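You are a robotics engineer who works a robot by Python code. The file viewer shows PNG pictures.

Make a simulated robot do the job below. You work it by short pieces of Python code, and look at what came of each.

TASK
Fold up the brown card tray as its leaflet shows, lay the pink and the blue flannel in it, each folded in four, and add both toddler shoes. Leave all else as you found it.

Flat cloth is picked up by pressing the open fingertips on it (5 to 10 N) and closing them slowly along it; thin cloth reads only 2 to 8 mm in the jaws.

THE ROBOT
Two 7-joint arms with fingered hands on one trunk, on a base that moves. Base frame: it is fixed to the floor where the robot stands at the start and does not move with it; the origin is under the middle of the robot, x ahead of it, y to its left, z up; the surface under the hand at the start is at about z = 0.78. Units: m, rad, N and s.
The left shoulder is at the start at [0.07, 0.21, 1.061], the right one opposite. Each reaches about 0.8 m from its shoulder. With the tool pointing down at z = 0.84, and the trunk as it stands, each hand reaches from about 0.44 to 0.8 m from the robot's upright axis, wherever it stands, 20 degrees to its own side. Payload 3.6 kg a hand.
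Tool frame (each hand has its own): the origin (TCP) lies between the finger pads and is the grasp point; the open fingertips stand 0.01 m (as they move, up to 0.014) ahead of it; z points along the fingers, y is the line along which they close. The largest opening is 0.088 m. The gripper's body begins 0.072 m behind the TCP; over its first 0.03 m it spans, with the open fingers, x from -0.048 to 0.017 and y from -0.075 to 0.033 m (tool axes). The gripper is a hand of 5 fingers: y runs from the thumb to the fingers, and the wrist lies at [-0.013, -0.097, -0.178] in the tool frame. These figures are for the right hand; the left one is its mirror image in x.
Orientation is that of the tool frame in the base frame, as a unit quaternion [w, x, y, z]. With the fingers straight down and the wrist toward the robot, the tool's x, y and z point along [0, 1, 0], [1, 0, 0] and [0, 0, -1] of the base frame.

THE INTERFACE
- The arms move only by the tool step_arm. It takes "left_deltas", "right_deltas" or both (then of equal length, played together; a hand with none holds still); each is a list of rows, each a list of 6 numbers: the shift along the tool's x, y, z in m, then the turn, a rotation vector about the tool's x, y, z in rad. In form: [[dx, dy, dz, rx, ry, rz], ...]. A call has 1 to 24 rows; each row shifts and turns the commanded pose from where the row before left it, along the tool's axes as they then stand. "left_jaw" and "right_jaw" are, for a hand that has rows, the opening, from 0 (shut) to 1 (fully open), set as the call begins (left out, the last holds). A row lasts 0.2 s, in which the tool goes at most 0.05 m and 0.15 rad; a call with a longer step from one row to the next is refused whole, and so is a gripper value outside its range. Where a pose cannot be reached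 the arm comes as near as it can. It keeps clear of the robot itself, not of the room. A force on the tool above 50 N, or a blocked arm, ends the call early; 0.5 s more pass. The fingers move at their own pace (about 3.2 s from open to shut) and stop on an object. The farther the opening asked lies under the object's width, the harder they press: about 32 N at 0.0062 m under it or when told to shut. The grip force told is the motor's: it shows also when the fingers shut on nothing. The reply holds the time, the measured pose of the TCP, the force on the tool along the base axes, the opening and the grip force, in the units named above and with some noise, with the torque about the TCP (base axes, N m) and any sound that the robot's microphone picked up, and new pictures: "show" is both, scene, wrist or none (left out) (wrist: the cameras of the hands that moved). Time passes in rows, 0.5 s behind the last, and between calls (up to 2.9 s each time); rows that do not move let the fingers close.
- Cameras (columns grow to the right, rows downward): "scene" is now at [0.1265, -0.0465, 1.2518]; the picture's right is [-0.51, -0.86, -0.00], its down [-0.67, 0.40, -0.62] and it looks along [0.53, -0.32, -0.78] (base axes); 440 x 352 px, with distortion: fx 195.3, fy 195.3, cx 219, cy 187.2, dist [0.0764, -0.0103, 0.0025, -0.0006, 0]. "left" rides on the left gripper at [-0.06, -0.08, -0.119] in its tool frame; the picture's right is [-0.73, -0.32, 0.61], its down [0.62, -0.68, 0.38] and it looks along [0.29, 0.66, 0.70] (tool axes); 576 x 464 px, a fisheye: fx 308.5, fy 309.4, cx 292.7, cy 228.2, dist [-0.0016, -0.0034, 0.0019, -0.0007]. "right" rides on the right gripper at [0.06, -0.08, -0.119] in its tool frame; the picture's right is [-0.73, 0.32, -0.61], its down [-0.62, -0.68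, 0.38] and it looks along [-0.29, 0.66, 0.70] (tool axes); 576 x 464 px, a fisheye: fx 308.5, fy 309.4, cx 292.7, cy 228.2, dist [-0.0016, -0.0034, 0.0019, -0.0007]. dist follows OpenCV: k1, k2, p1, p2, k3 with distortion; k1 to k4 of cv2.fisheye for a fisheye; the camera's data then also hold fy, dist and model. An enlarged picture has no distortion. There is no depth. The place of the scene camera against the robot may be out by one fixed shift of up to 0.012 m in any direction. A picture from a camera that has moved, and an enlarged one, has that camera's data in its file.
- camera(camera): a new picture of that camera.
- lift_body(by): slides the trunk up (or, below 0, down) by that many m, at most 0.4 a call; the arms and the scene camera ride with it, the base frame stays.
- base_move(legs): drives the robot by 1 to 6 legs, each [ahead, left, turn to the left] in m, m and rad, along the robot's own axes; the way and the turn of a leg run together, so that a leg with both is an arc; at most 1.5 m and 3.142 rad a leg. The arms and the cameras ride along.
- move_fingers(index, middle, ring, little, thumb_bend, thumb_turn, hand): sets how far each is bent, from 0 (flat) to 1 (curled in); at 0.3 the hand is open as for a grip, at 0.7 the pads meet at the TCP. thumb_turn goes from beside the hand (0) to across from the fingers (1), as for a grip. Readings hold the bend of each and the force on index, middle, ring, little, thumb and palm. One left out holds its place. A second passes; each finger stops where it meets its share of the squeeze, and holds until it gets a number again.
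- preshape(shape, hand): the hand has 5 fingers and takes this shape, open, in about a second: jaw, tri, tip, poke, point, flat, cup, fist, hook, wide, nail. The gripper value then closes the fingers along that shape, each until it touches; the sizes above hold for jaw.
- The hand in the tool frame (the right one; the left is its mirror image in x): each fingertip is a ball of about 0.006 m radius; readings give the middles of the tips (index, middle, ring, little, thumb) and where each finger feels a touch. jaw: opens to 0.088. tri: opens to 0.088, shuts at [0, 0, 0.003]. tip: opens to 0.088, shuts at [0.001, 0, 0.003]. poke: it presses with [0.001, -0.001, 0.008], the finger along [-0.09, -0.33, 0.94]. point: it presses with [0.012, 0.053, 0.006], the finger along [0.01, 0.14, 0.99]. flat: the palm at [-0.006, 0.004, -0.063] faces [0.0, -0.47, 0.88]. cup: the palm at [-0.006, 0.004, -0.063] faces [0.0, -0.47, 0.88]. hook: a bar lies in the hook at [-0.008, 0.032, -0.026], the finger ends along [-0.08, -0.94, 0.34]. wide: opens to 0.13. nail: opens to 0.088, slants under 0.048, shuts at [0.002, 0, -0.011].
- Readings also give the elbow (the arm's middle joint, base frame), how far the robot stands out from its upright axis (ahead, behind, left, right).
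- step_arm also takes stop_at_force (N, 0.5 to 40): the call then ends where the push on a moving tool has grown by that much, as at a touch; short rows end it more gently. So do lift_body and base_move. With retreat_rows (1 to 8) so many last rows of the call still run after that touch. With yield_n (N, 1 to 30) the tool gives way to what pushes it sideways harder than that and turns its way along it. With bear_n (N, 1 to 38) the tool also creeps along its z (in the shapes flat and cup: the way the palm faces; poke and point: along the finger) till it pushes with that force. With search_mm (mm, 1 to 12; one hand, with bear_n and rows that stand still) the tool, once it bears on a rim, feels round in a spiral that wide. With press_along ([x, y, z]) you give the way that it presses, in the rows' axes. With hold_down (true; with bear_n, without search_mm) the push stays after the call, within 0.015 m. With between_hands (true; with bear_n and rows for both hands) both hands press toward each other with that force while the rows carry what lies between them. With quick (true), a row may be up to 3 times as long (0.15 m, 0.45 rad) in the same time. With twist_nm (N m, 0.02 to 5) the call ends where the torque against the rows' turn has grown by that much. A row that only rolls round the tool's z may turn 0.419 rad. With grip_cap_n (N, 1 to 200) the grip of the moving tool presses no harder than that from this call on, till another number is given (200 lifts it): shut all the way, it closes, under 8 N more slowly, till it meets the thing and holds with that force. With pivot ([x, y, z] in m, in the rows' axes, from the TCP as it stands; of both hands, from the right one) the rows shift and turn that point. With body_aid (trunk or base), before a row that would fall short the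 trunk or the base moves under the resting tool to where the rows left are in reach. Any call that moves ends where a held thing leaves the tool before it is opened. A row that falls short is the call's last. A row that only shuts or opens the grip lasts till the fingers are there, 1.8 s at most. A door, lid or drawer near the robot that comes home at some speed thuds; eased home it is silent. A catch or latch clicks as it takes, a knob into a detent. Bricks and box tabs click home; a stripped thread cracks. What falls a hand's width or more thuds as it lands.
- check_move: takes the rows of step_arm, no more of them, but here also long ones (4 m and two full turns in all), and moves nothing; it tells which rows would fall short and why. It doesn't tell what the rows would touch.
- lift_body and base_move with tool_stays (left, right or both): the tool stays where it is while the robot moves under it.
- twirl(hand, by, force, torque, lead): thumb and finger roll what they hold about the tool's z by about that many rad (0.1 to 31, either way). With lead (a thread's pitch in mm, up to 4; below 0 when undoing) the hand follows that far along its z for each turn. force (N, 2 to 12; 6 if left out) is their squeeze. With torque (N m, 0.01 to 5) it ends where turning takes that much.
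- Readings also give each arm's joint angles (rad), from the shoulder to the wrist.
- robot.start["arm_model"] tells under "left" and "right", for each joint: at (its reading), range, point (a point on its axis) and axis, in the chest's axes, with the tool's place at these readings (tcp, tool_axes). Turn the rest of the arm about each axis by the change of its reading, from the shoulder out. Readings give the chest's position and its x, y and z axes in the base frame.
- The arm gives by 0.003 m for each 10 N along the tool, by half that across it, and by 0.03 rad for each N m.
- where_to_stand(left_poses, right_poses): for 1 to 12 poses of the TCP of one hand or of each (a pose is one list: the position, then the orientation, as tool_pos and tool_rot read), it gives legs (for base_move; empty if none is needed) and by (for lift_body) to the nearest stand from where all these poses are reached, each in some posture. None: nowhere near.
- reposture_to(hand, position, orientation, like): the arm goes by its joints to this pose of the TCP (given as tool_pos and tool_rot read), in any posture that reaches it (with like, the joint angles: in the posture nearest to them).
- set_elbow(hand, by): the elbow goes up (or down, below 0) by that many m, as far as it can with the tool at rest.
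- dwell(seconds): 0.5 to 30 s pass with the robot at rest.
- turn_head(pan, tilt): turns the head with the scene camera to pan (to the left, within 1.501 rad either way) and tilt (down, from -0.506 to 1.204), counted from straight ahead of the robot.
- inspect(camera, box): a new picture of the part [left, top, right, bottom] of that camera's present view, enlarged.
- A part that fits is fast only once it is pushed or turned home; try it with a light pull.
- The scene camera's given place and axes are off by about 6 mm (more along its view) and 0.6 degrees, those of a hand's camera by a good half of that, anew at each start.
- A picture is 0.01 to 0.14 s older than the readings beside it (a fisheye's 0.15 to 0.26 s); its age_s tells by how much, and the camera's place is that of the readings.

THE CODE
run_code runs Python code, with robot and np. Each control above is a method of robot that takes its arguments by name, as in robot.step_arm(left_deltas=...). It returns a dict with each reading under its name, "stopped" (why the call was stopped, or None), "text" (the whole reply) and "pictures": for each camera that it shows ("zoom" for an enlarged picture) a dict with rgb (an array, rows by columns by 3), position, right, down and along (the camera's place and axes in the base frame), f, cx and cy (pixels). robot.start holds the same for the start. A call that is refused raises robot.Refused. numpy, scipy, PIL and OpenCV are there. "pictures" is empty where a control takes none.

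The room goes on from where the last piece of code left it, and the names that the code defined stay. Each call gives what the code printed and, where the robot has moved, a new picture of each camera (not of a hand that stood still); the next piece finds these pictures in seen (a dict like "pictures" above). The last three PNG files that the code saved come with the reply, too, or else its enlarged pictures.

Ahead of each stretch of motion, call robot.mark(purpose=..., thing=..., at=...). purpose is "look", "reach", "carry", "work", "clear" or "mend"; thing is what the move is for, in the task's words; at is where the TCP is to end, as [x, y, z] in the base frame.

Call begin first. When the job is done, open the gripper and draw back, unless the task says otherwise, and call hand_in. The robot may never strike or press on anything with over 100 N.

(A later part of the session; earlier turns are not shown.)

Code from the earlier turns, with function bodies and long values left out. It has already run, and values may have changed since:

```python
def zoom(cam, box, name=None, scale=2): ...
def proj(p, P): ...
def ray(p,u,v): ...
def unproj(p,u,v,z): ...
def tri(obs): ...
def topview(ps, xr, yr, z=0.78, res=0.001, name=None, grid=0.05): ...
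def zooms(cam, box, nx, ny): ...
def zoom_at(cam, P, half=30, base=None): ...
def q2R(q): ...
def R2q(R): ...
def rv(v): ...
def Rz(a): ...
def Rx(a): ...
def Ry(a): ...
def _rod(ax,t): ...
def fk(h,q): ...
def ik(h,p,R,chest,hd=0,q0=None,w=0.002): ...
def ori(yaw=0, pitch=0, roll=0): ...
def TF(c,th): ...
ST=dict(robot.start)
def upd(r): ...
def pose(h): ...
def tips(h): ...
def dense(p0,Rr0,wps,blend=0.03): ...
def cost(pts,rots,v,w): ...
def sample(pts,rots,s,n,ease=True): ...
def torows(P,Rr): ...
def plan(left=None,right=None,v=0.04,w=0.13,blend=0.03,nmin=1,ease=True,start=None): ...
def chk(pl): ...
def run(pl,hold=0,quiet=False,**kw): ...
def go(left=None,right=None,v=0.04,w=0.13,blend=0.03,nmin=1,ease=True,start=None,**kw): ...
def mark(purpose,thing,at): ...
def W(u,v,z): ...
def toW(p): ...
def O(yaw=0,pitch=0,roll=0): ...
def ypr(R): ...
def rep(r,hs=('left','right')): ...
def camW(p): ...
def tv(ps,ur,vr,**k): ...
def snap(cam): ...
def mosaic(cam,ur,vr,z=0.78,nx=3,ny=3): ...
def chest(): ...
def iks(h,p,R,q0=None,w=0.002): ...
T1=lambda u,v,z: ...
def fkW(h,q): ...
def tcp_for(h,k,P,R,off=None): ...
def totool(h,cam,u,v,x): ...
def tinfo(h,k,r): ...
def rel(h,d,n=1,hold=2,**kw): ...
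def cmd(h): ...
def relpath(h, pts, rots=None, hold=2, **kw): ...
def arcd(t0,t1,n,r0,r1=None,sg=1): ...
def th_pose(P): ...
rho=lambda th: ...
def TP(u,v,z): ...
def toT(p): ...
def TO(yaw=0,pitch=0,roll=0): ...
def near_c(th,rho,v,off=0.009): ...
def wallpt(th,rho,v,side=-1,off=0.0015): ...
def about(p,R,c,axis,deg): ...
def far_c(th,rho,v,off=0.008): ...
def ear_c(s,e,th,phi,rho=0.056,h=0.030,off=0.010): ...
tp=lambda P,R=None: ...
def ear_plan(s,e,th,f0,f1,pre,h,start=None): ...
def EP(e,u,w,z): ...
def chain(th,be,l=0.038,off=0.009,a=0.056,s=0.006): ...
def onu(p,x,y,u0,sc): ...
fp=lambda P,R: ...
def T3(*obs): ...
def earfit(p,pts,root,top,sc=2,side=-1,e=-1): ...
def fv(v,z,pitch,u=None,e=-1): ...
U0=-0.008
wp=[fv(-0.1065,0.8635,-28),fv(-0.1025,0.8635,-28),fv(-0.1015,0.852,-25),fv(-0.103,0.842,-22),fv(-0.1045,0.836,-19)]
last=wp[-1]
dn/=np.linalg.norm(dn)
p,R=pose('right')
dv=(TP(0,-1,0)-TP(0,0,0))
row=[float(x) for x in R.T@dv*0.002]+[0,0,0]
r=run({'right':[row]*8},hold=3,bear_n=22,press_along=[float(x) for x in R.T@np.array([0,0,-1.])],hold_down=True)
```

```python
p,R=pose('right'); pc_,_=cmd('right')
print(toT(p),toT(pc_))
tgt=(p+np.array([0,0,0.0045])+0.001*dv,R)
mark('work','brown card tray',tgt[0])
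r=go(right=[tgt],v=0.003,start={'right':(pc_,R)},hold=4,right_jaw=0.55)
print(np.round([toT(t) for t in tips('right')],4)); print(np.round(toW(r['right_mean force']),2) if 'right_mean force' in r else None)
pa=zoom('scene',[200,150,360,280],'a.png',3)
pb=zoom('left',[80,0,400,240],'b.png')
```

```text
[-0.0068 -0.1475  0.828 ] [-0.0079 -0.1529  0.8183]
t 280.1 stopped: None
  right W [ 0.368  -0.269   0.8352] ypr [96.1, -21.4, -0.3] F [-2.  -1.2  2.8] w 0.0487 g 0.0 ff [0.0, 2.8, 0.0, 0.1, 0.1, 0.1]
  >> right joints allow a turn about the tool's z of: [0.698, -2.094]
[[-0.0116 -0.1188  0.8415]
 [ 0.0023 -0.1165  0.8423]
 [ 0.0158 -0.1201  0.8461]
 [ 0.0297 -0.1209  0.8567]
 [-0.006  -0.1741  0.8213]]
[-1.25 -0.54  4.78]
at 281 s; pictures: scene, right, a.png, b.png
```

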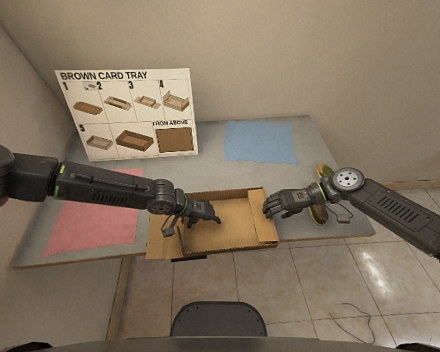

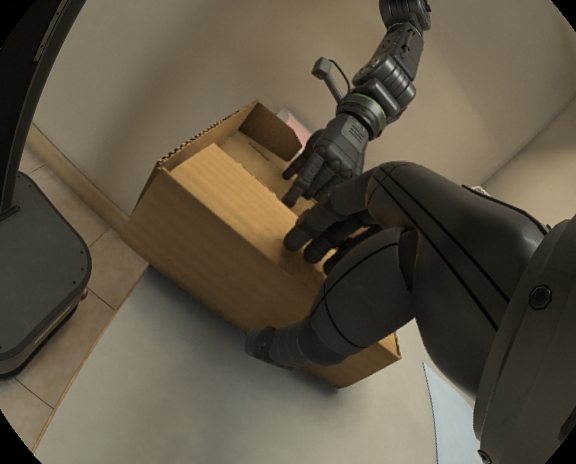

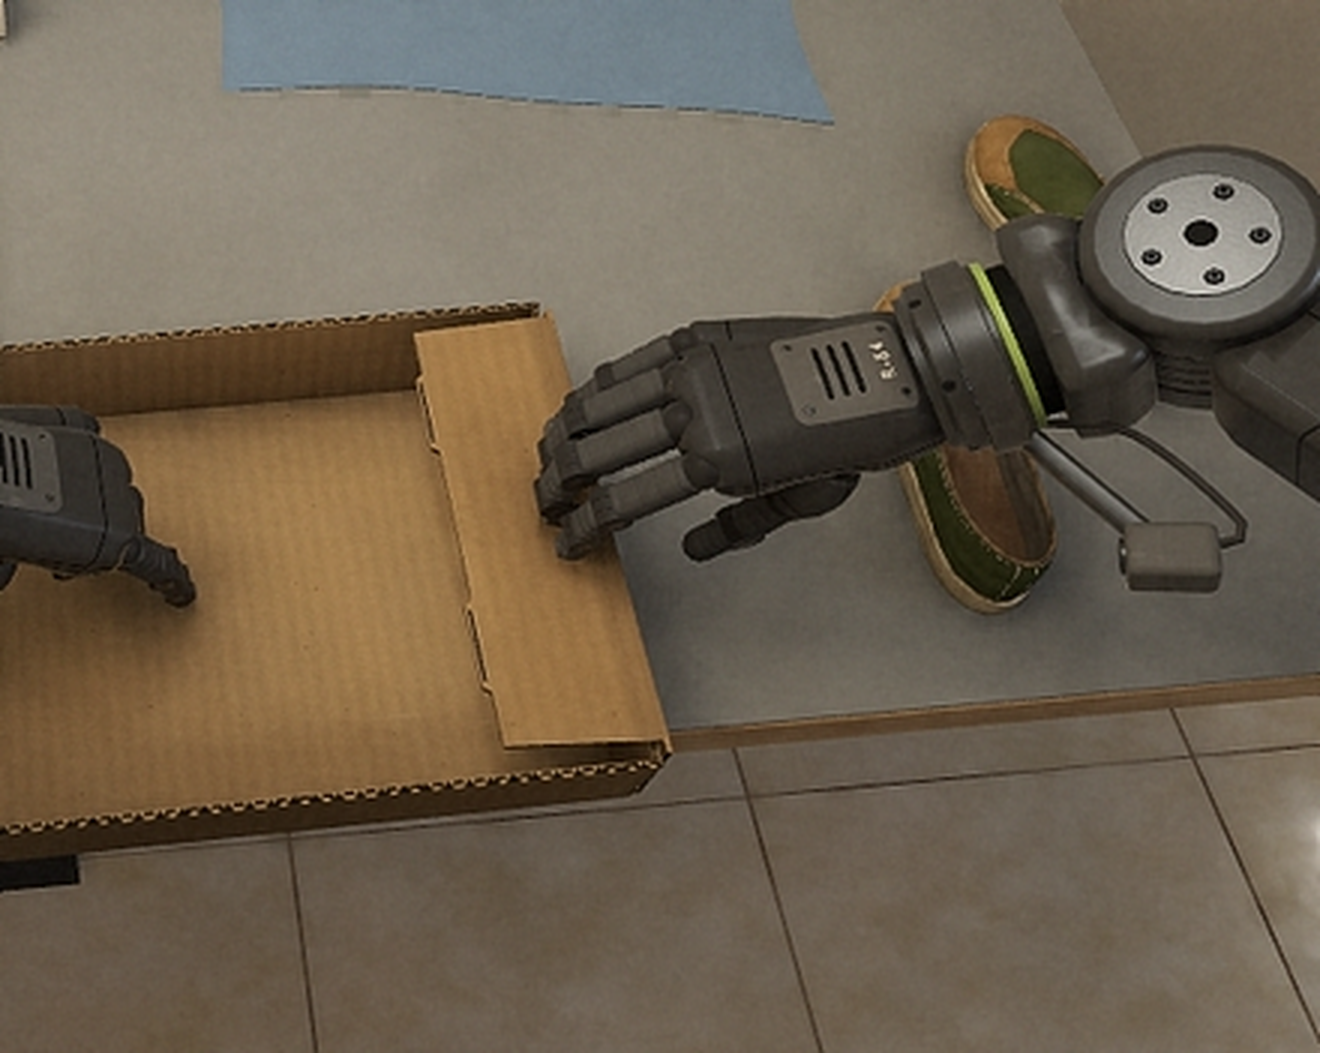

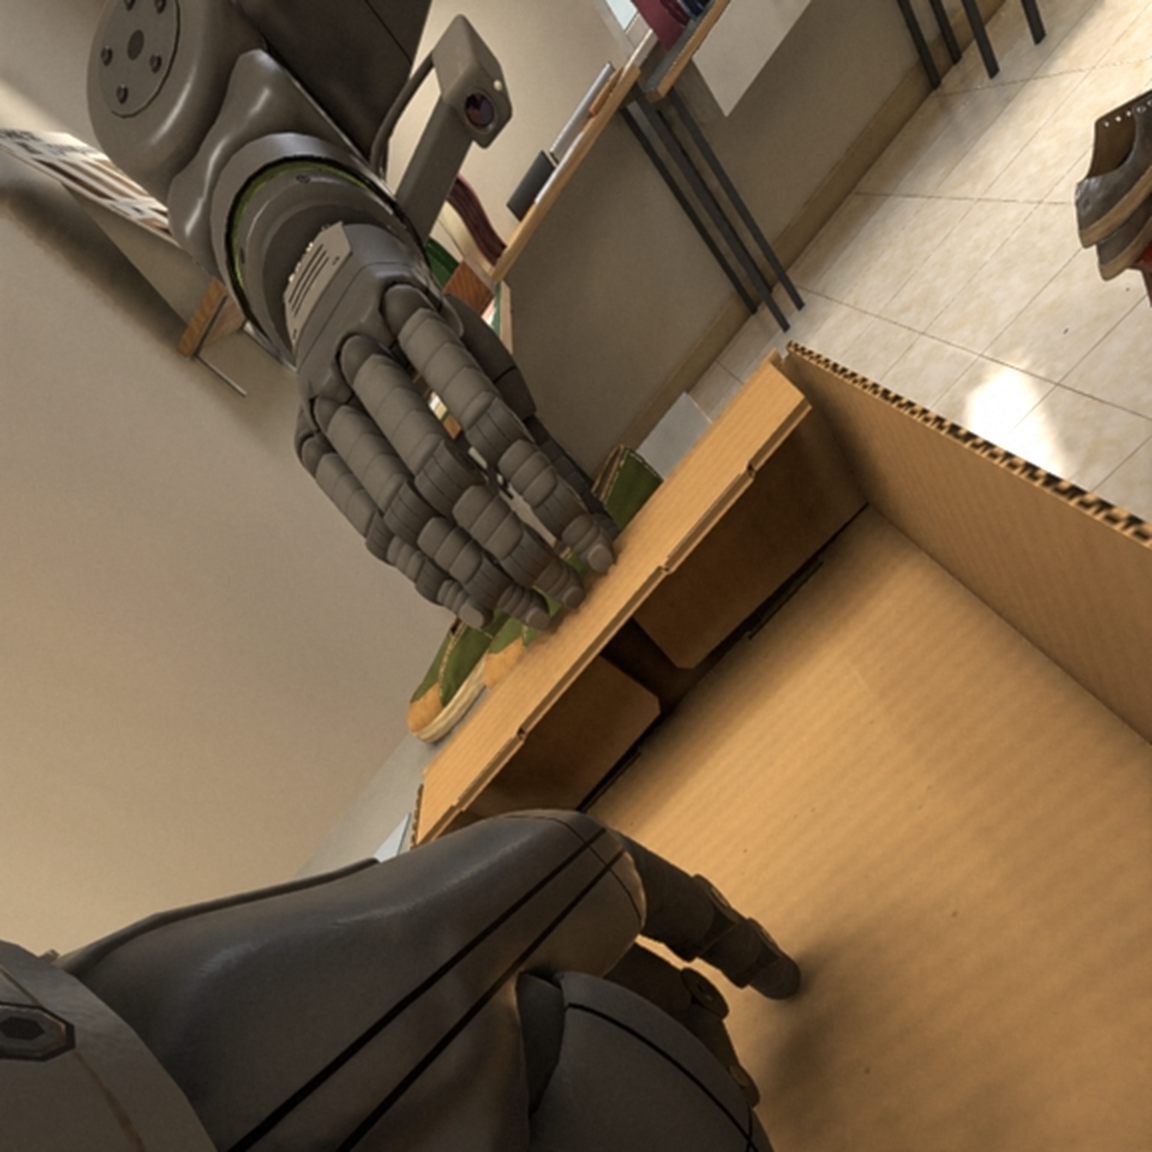

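```python
def mid(v,z,pitch,u=None,e=-1): return (TP(U0 if u is None else u,v,z),TO(90 if e<0 else -90,pitch))
p,R=pose('right'); pc_,_=cmd('right'); print(toT(pc_), np.round(toW(ST['left_ft_force']),1))
wp=[mid(-0.1335,0.833,-19),mid(-0.1275,0.8225,-12)]
mark('work','brown card tray',wp[-1][0])
r=go(right=wp,v=0.005,blend=0.004,start={'right':(pc_,R)},hold=2,right_jaw=0.35,stop_at_force=15)
last=wp[-1]
print(np.round([toT(t) for t in tips('right')],4)); print(np.round(toW(r['right_mean force']),2) if 'right_mean force' in r else None)
rep(r,('left',))
pa=zoom('scene',[200,150,360,280],'a.png',3)
pb=zoom('left',[80,0,400,240],'b.png')
```

```text
[-0.0069 -0.1475  0.8334] [ 1.   2.  21.2]
t 285.5 stopped: None
  right W [ 0.365  -0.2478  0.8253] ypr [95.6, -12.3, 0.1] F [-0.5  2.1  5.8] w 0.0296 g 0.2 ff [1.5, 4.4, 0.1, 0.0, 0.0, 0.0]
  >> right joints allow a turn about the tool's z of: [1.92, -2.443]
[[-0.0115 -0.1034  0.8268]
 [ 0.0022 -0.1016  0.8253]
 [ 0.0165 -0.1042  0.8302]
 [ 0.0292 -0.1045  0.8406]
 [-0.0071 -0.1467  0.8176]]
[-0.47  0.8   6.8 ]
t 285.5 stopped: None
  left W [ 0.3577 -0.0505  0.7892] ypr [-81.0, -0.9, 0.2] F [ 1.1  0.1 21.2] w 0.0725 g 0.0 ff [10.7, 0.0, 0.0, 0.1, 10.9, 0.0]
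  >> right joints allow a turn about the tool's z of: [1.92, -2.443]
at 286 s; pictures: scene, right, a.png, b.png
```

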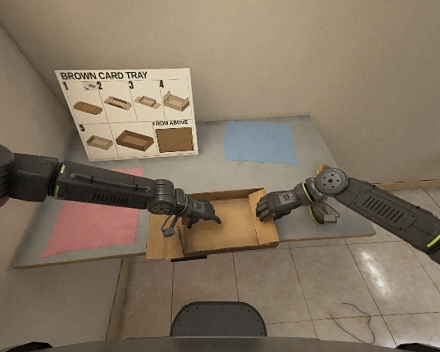

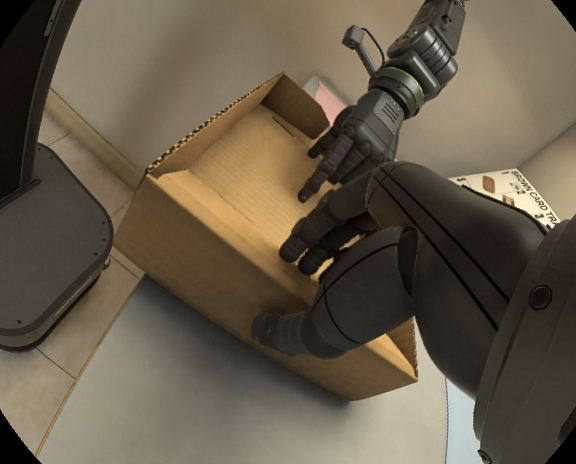

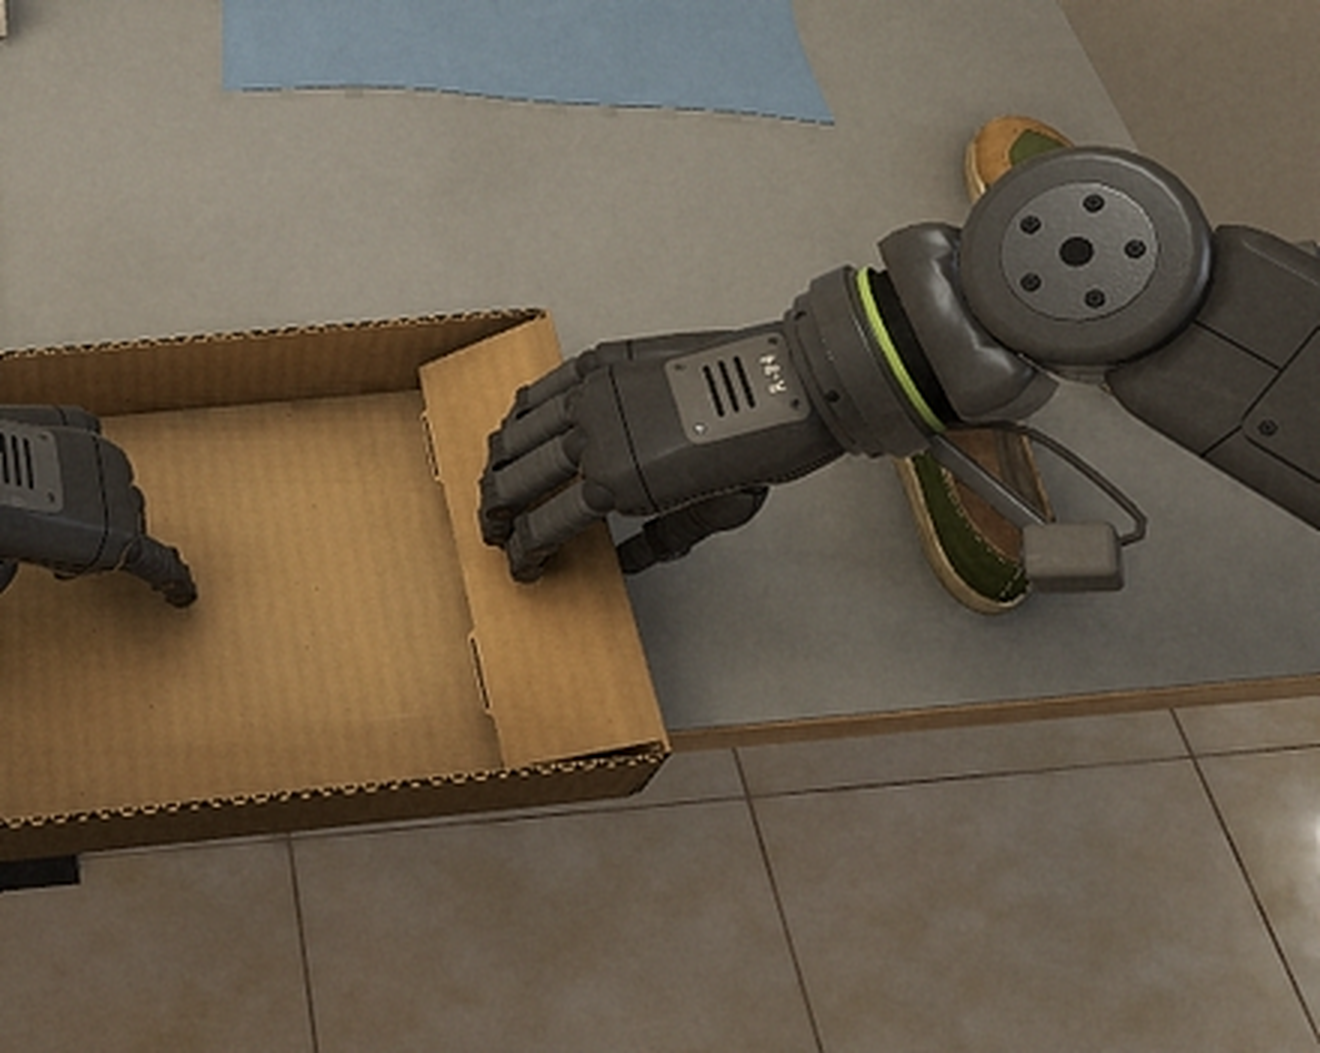

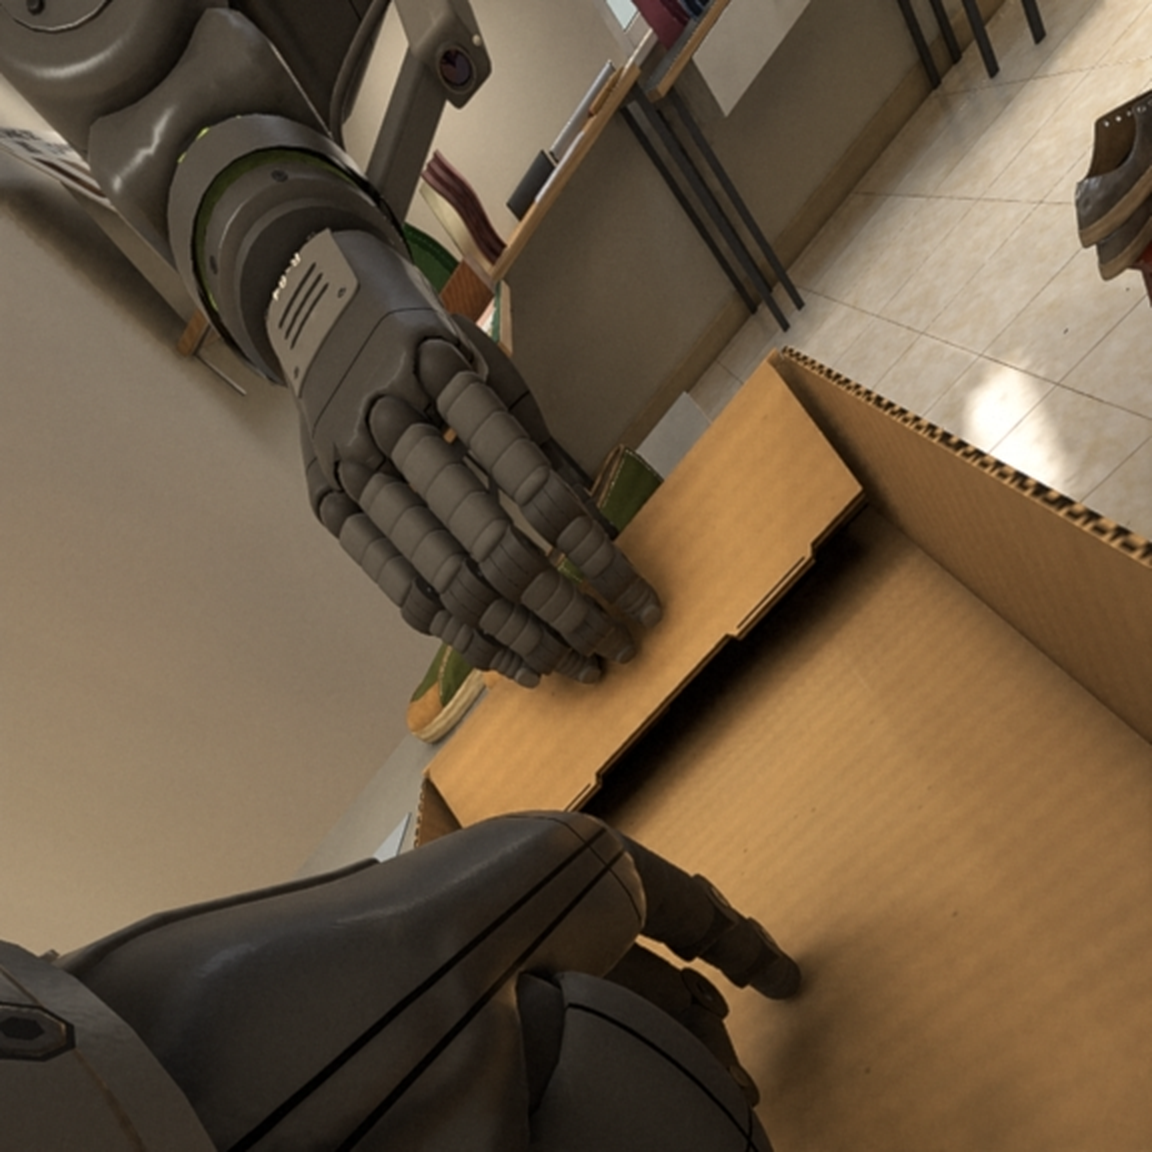

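```python
wp=[mid(-0.1275,0.815,-6),mid(-0.130,0.809,0)]
mark('work','brown card tray',wp[-1][0])
r=go(right=wp,v=0.005,w=0.06,blend=0.004,start={'right':last},hold=2,right_jaw=0.2,stop_at_force=18)
last=wp[-1]
print(np.round([toT(t) for t in tips('right')],4)); print(np.round(toW(r['right_mean force']),2) if 'right_mean force' in r else None)
pa=zoom('scene',[200,150,360,280],'a.png',3)
pb=zoom('left',[150,60,400,260],'b.png')
```

```text
t 288.0 stopped: None
  right W [ 0.3652 -0.2505  0.8115] ypr [95.7, 0.0, 0.1] F [0.2 1.7 6.4] w 0.0263 g 5.1 ff [3.4, 0.2, 1.4, 0.0, 1.2, 0.0]
  >> right joints allow a turn about the tool's z of: [1.745, -2.793]
[[-0.013  -0.1098  0.808 ]
 [ 0.0019 -0.1078  0.8085]
 [ 0.0151 -0.1105  0.8114]
 [ 0.0284 -0.1097  0.8212]
 [-0.007  -0.1425  0.8101]]
[0.1  1.42 6.48]
at 289 s; pictures: scene, right, a.png, b.png
```

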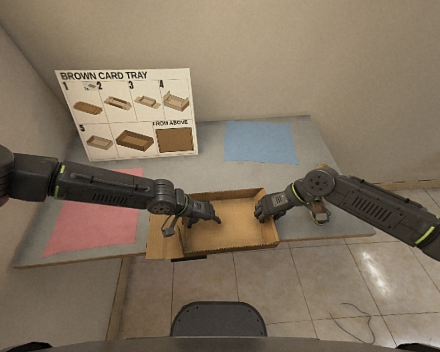

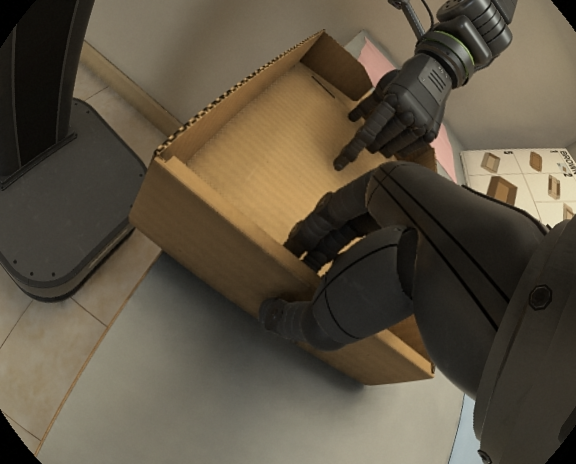

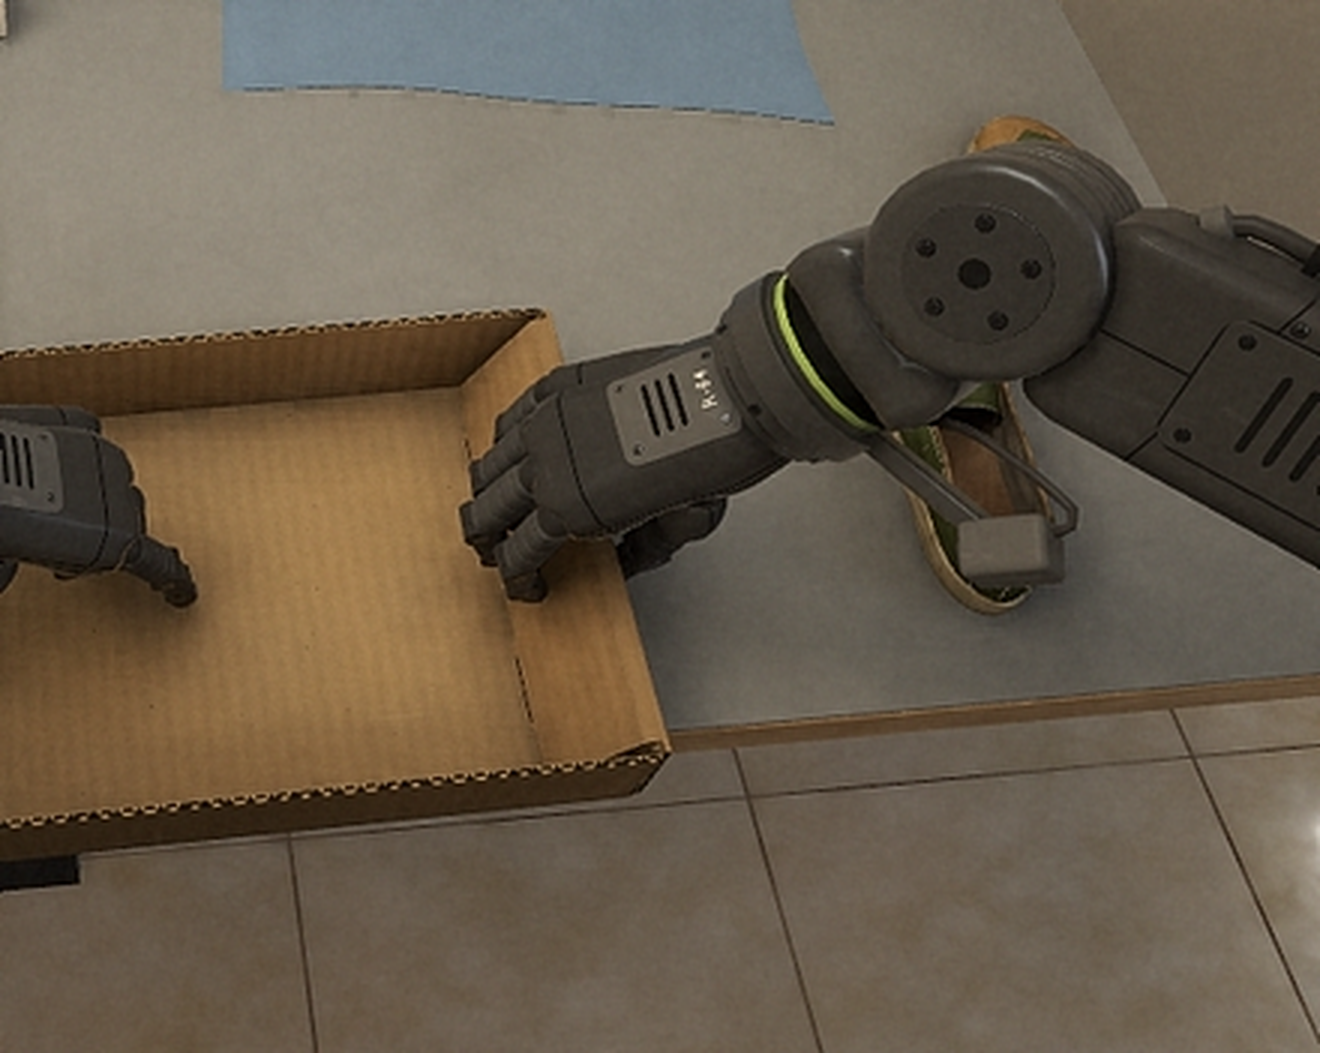

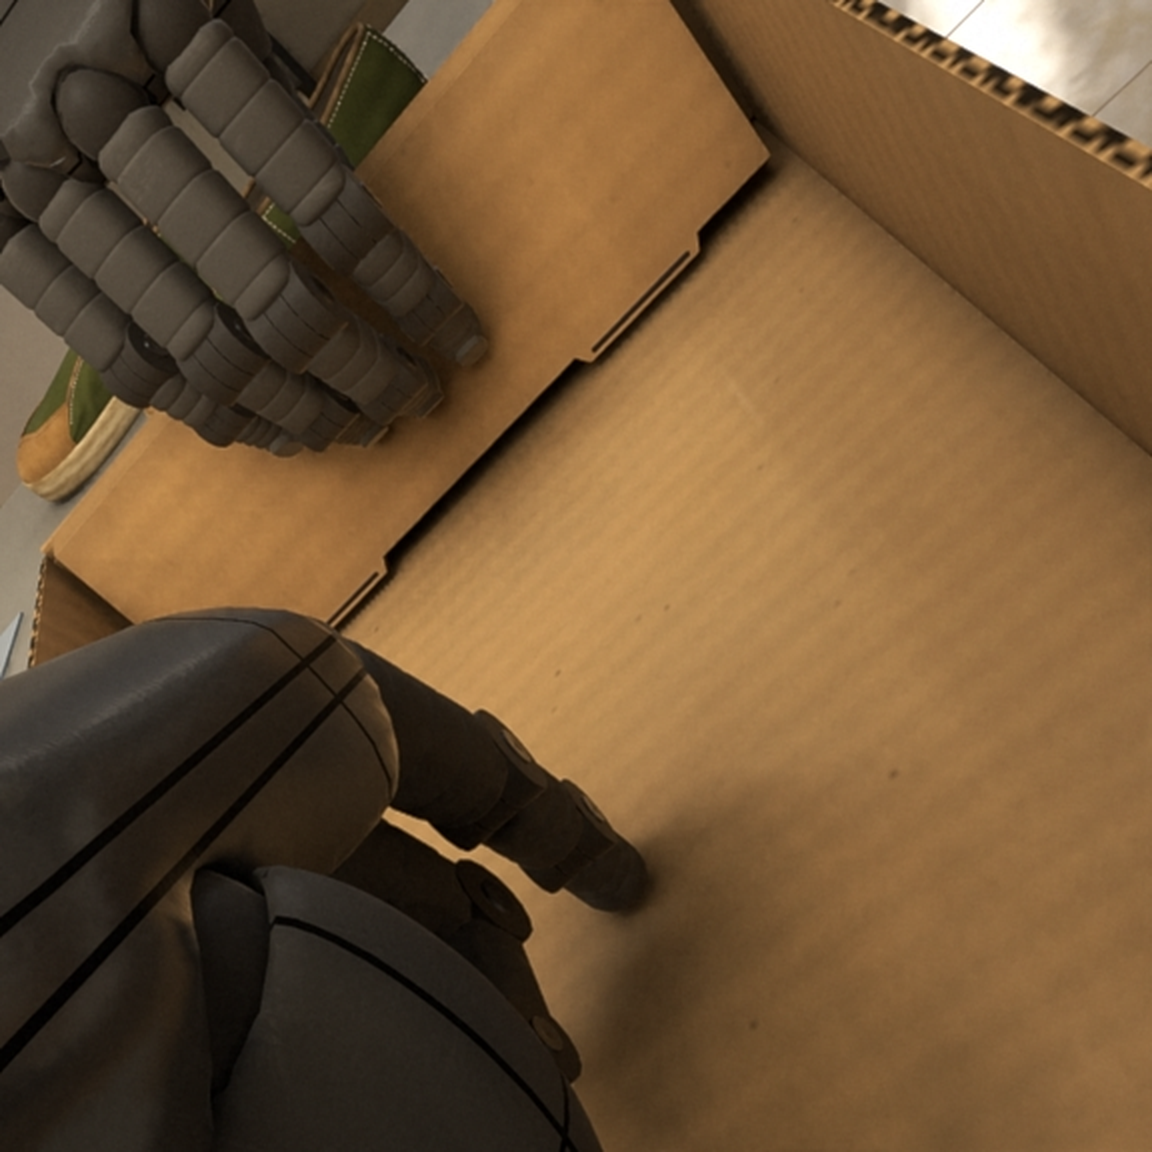

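```python
wp=[mid(-0.132,0.8085,0)]
mark('work','brown card tray',wp[-1][0])
r=go(right=wp,nmin=3,start={'right':last},hold=5,right_jaw=0.0,grip_cap_n=25)
last=wp[-1]
print(r['text'][-400:])
print(np.round([toT(t) for t in tips('right')],4)); print(np.round(toW(r['right_mean force']),2) if 'right_mean force' in r else None)
pa=zoom('scene',[200,150,360,280],'a.png',3)
pb=zoom('left',[150,60,400,260],'b.png')
```

```text
t 291.2 stopped: None
  right W [ 0.3657 -0.2527  0.811 ] ypr [95.8, 0.1, 0.1] F [0.5 0.3 5.3] w 0.0176 g 24.8 ff [13.1, 5.7, 2.9, 0.2, 21.3, 0.1]
  >> right joints allow a turn about the tool's z of: [1.745, -2.793]
073]
right_elbow: [0.033, -0.558, 1.047]
right joints allow a turn about the tool's z of: [1.745, -2.793]
trunk travel left (down, up): [-0.745, 0.195]
robot x, y, heading: [-0.0585, -0.082, -0.246]
stands out: [0.48, 0.27, 0.45, 0.51]
chest position: [-0.059, -0.0867, 1.2092]
chest axes: [[0.9701, -0.2425, -0.0003], [0.2425, 0.9701, 0.0003], [0.0002, -0.0004, 1.0]]
head pan, tilt: [-0.002, 0.979]
[[-0.012  -0.1159  0.8073]
 [ 0.002  -0.1138  0.8075]
 [ 0.0154 -0.1156  0.8113]
 [ 0.0283 -0.1179  0.8212]
 [-0.0079 -0.1422  0.8087]]
[-0.32  1.51  5.38]
at 292 s; pictures: scene, right, a.png, b.png
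```

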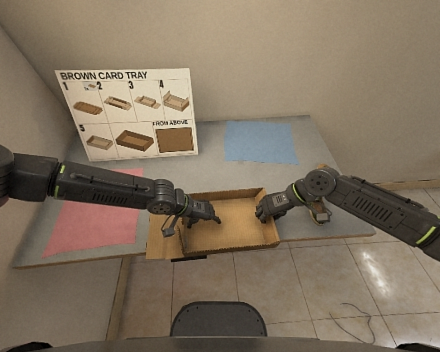

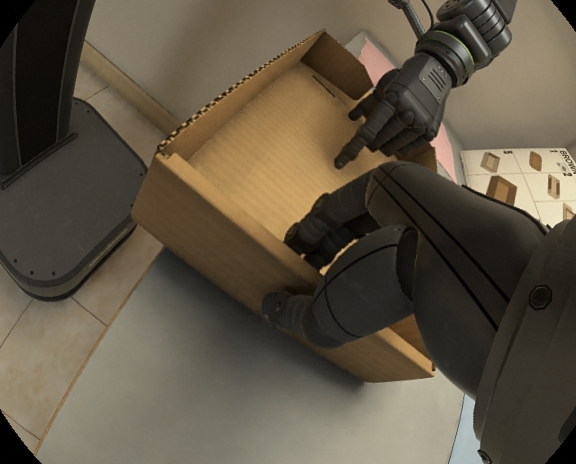

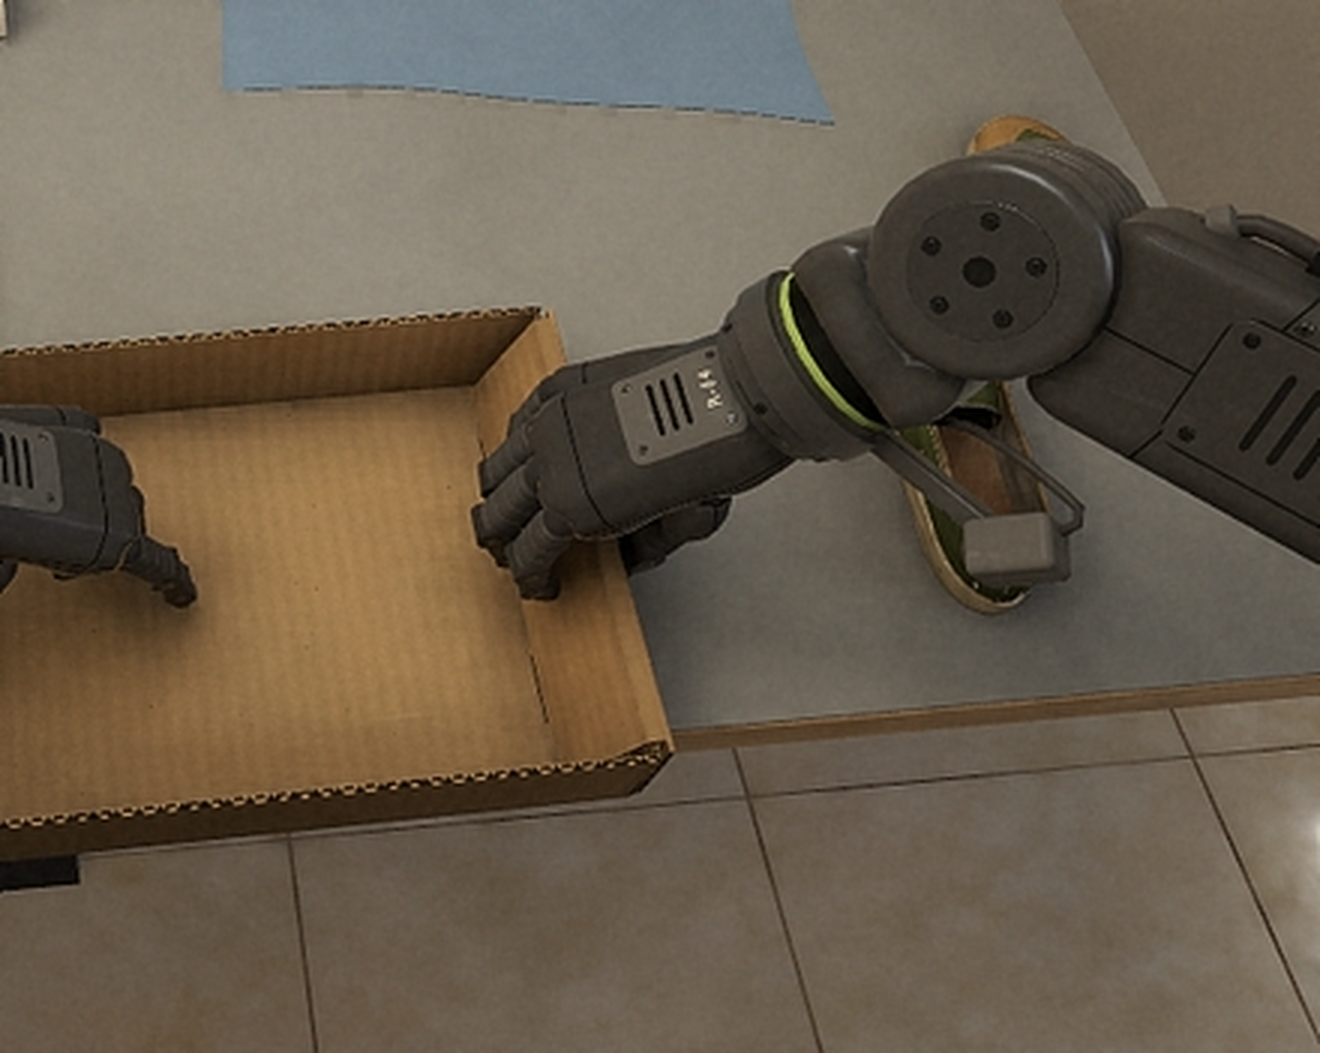

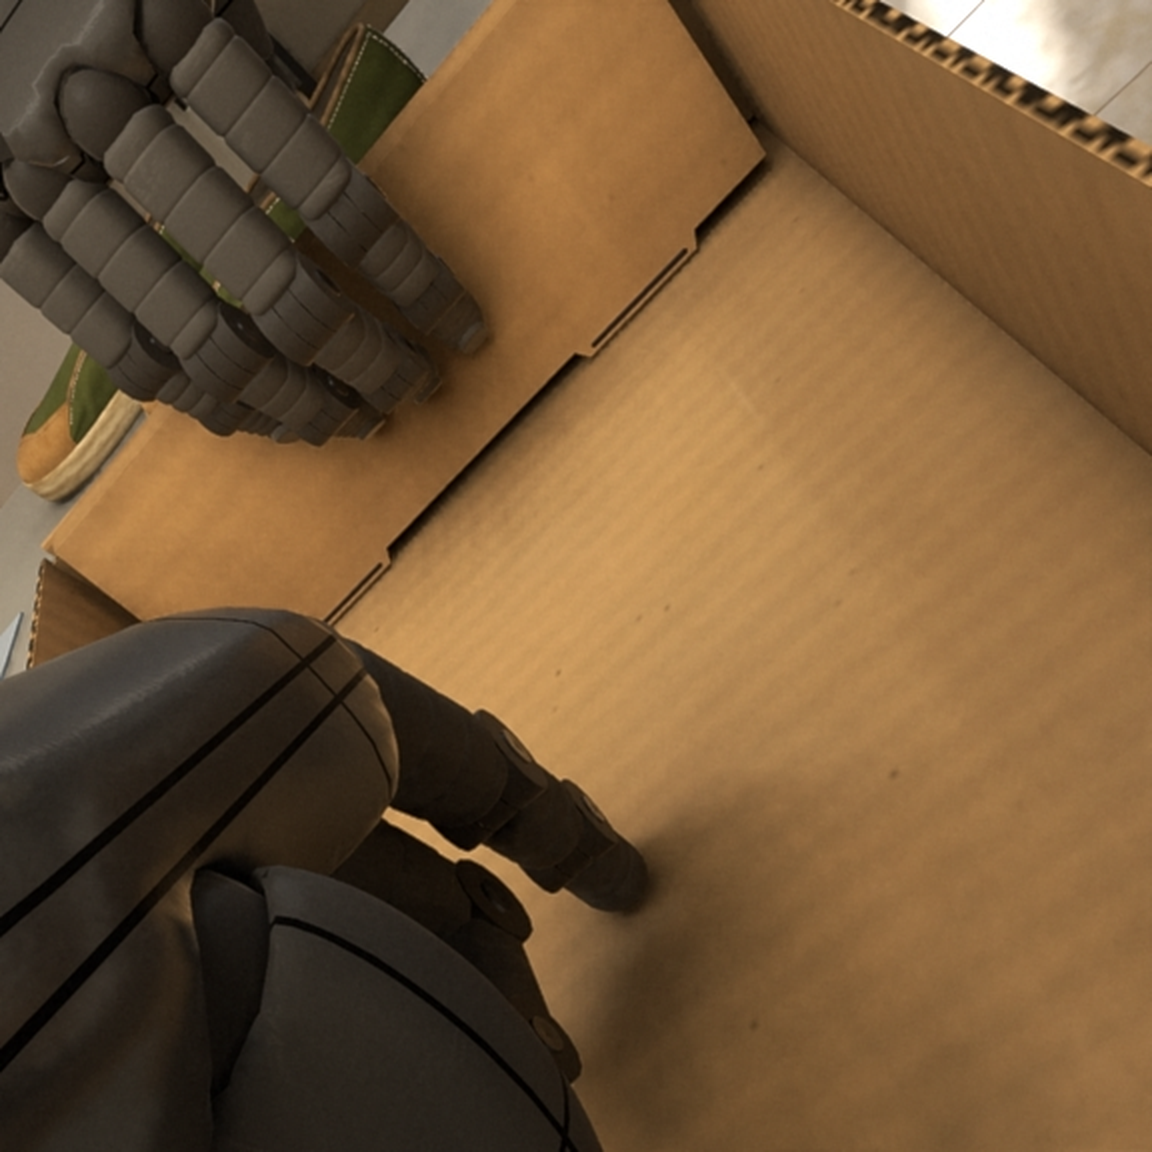

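```python
wp=[mid(-0.133,0.8125,0)]
mark('work','brown card tray',wp[-1][0])
r=go(right=wp,nmin=4,start={'right':last},hold=5,right_jaw=0.0,grip_cap_n=200)
last=wp[-1]
print(np.round([toT(t) for t in tips('right')],4)); print(np.round(toW(r['right_mean force']),2) if 'right_mean force' in r else None)
pa=zoom('scene',[200,150,360,280],'a.png',3)
pb=zoom('left',[150,60,400,260],'b.png')
```

```text
t 294.0 stopped: None
  right W [ 0.3655 -0.2532  0.8118] ypr [95.8, 0.1, 0.3] F [1.8 2.8 0.1] w 0.0146 g 31.8 ff [15.9, 7.1, 3.3, 0.5, 25.2, 0.0]
  >> right joints allow a turn about the tool's z of: [1.745, -2.793]
[[-0.0131 -0.1172  0.8086]
 [ 0.0009 -0.1155  0.809 ]
 [ 0.0152 -0.116   0.812 ]
 [ 0.0288 -0.1191  0.8218]
 [-0.0083 -0.141   0.8096]]
[1.45 2.76 0.07]
at 295 s; pictures: scene, a.png, b.png
```

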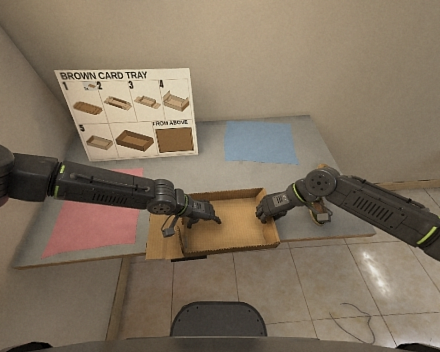

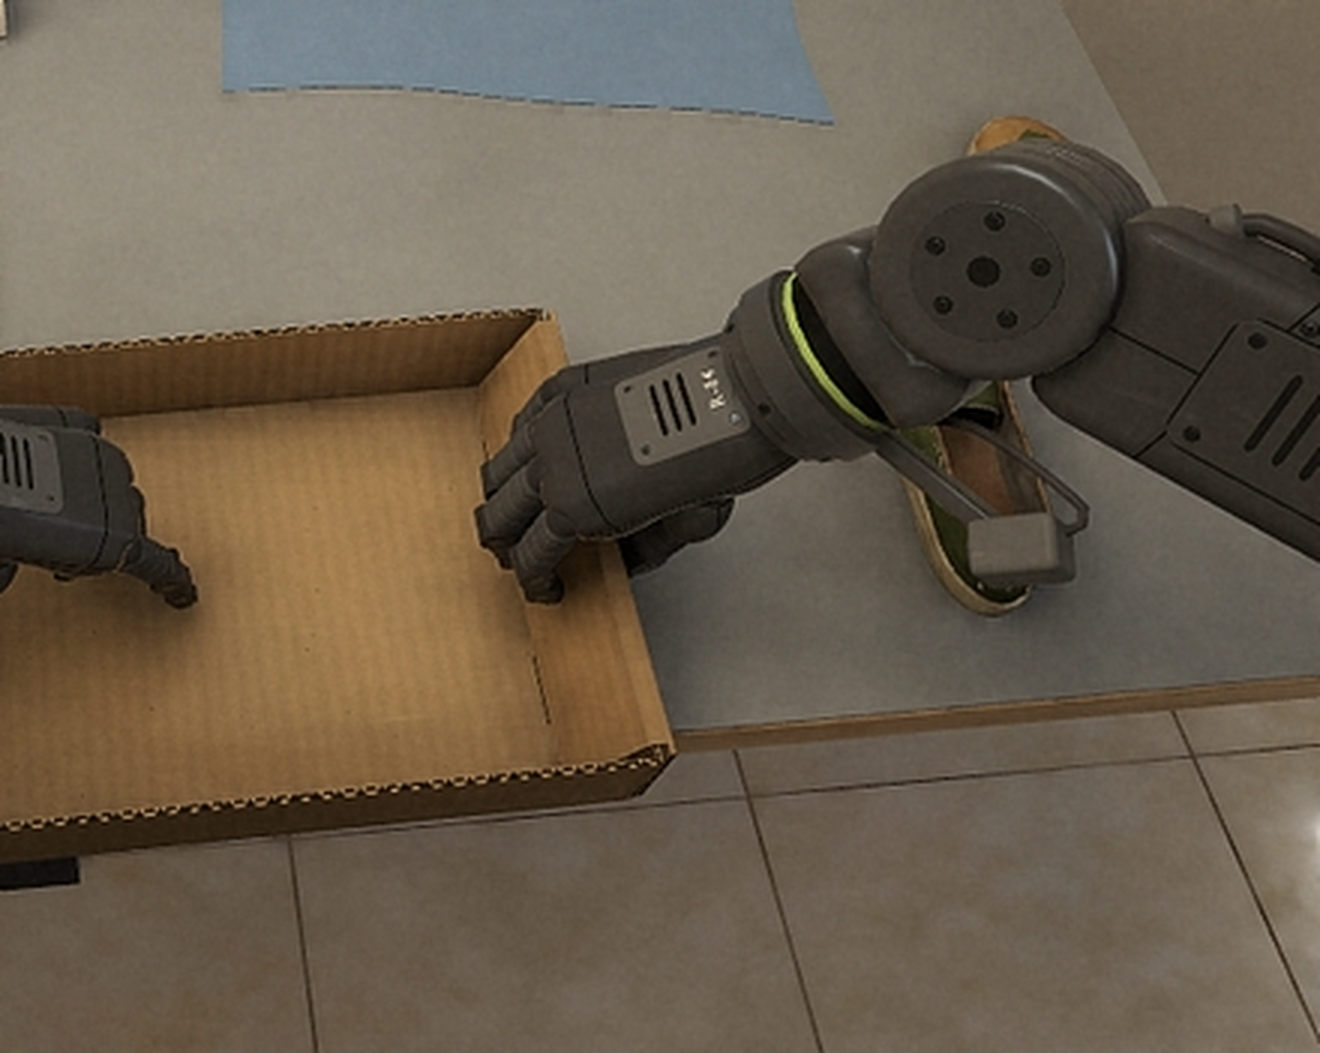

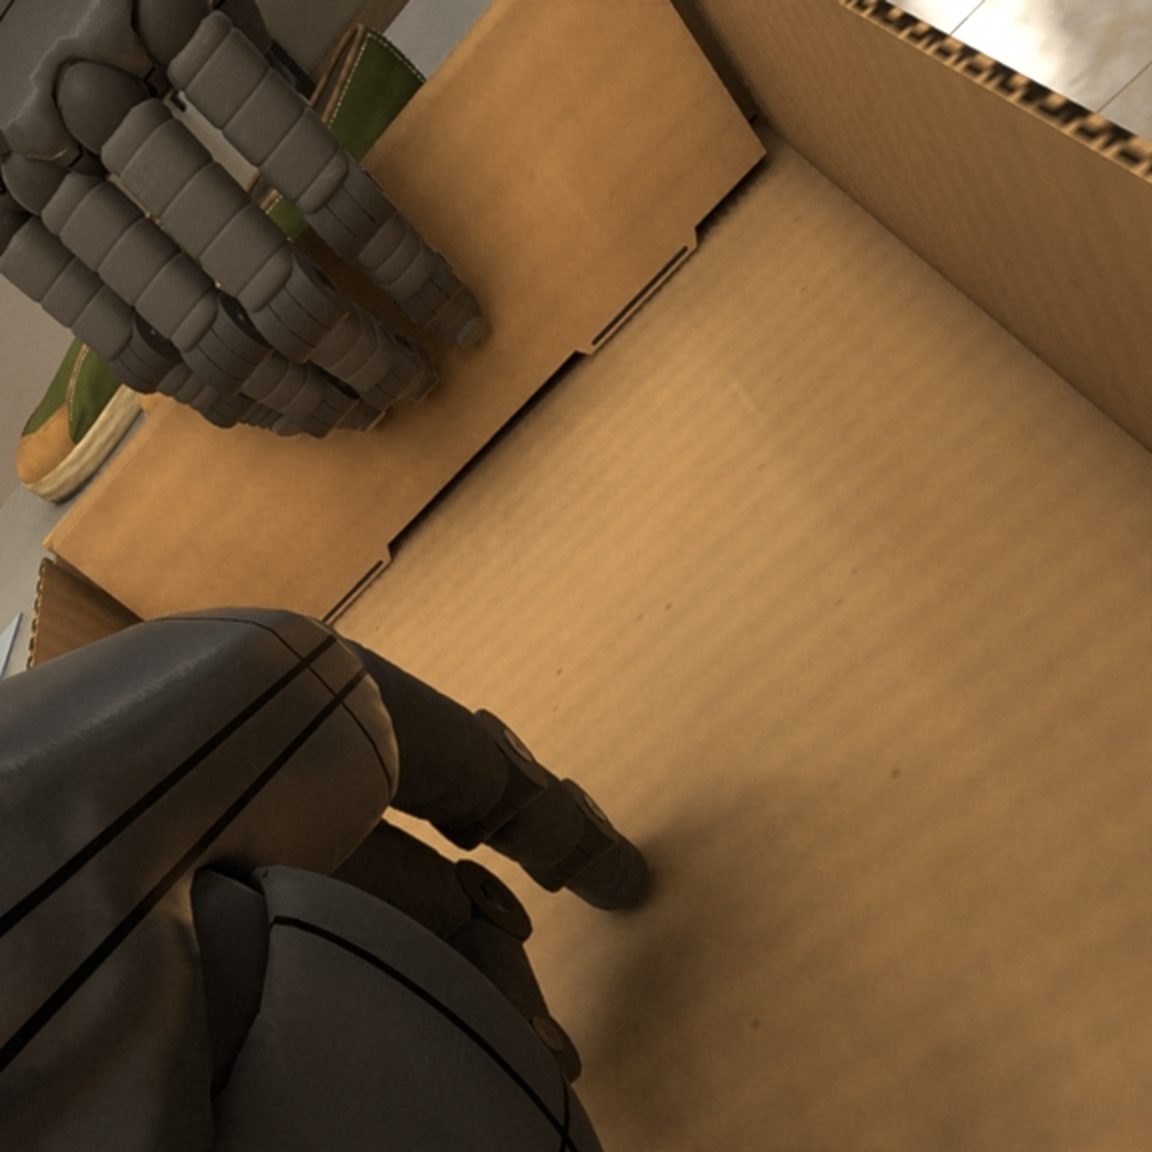

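```python
pc=zoom('right',[130,125,226,205],'c.png',2)
pa=zoom('scene',[255,215,300,255],'a.png',3)
pb2=zoom('left',[270,80,366,160],'b.png')
for x,y in [(592,355),(695,252),(765,152),(388,563)]:
    print(np.round(toT(unproj(pb,x/2,y/2,0.7825)),4))
```

```text
[-0.0304 -0.1161  0.7825]
[-0.061  -0.1153  0.7825]
[-0.0847 -0.1247  0.7825]
[ 0.0388 -0.1164  0.7825]
at 298 s; pictures: c.png, a.png, b.png
```

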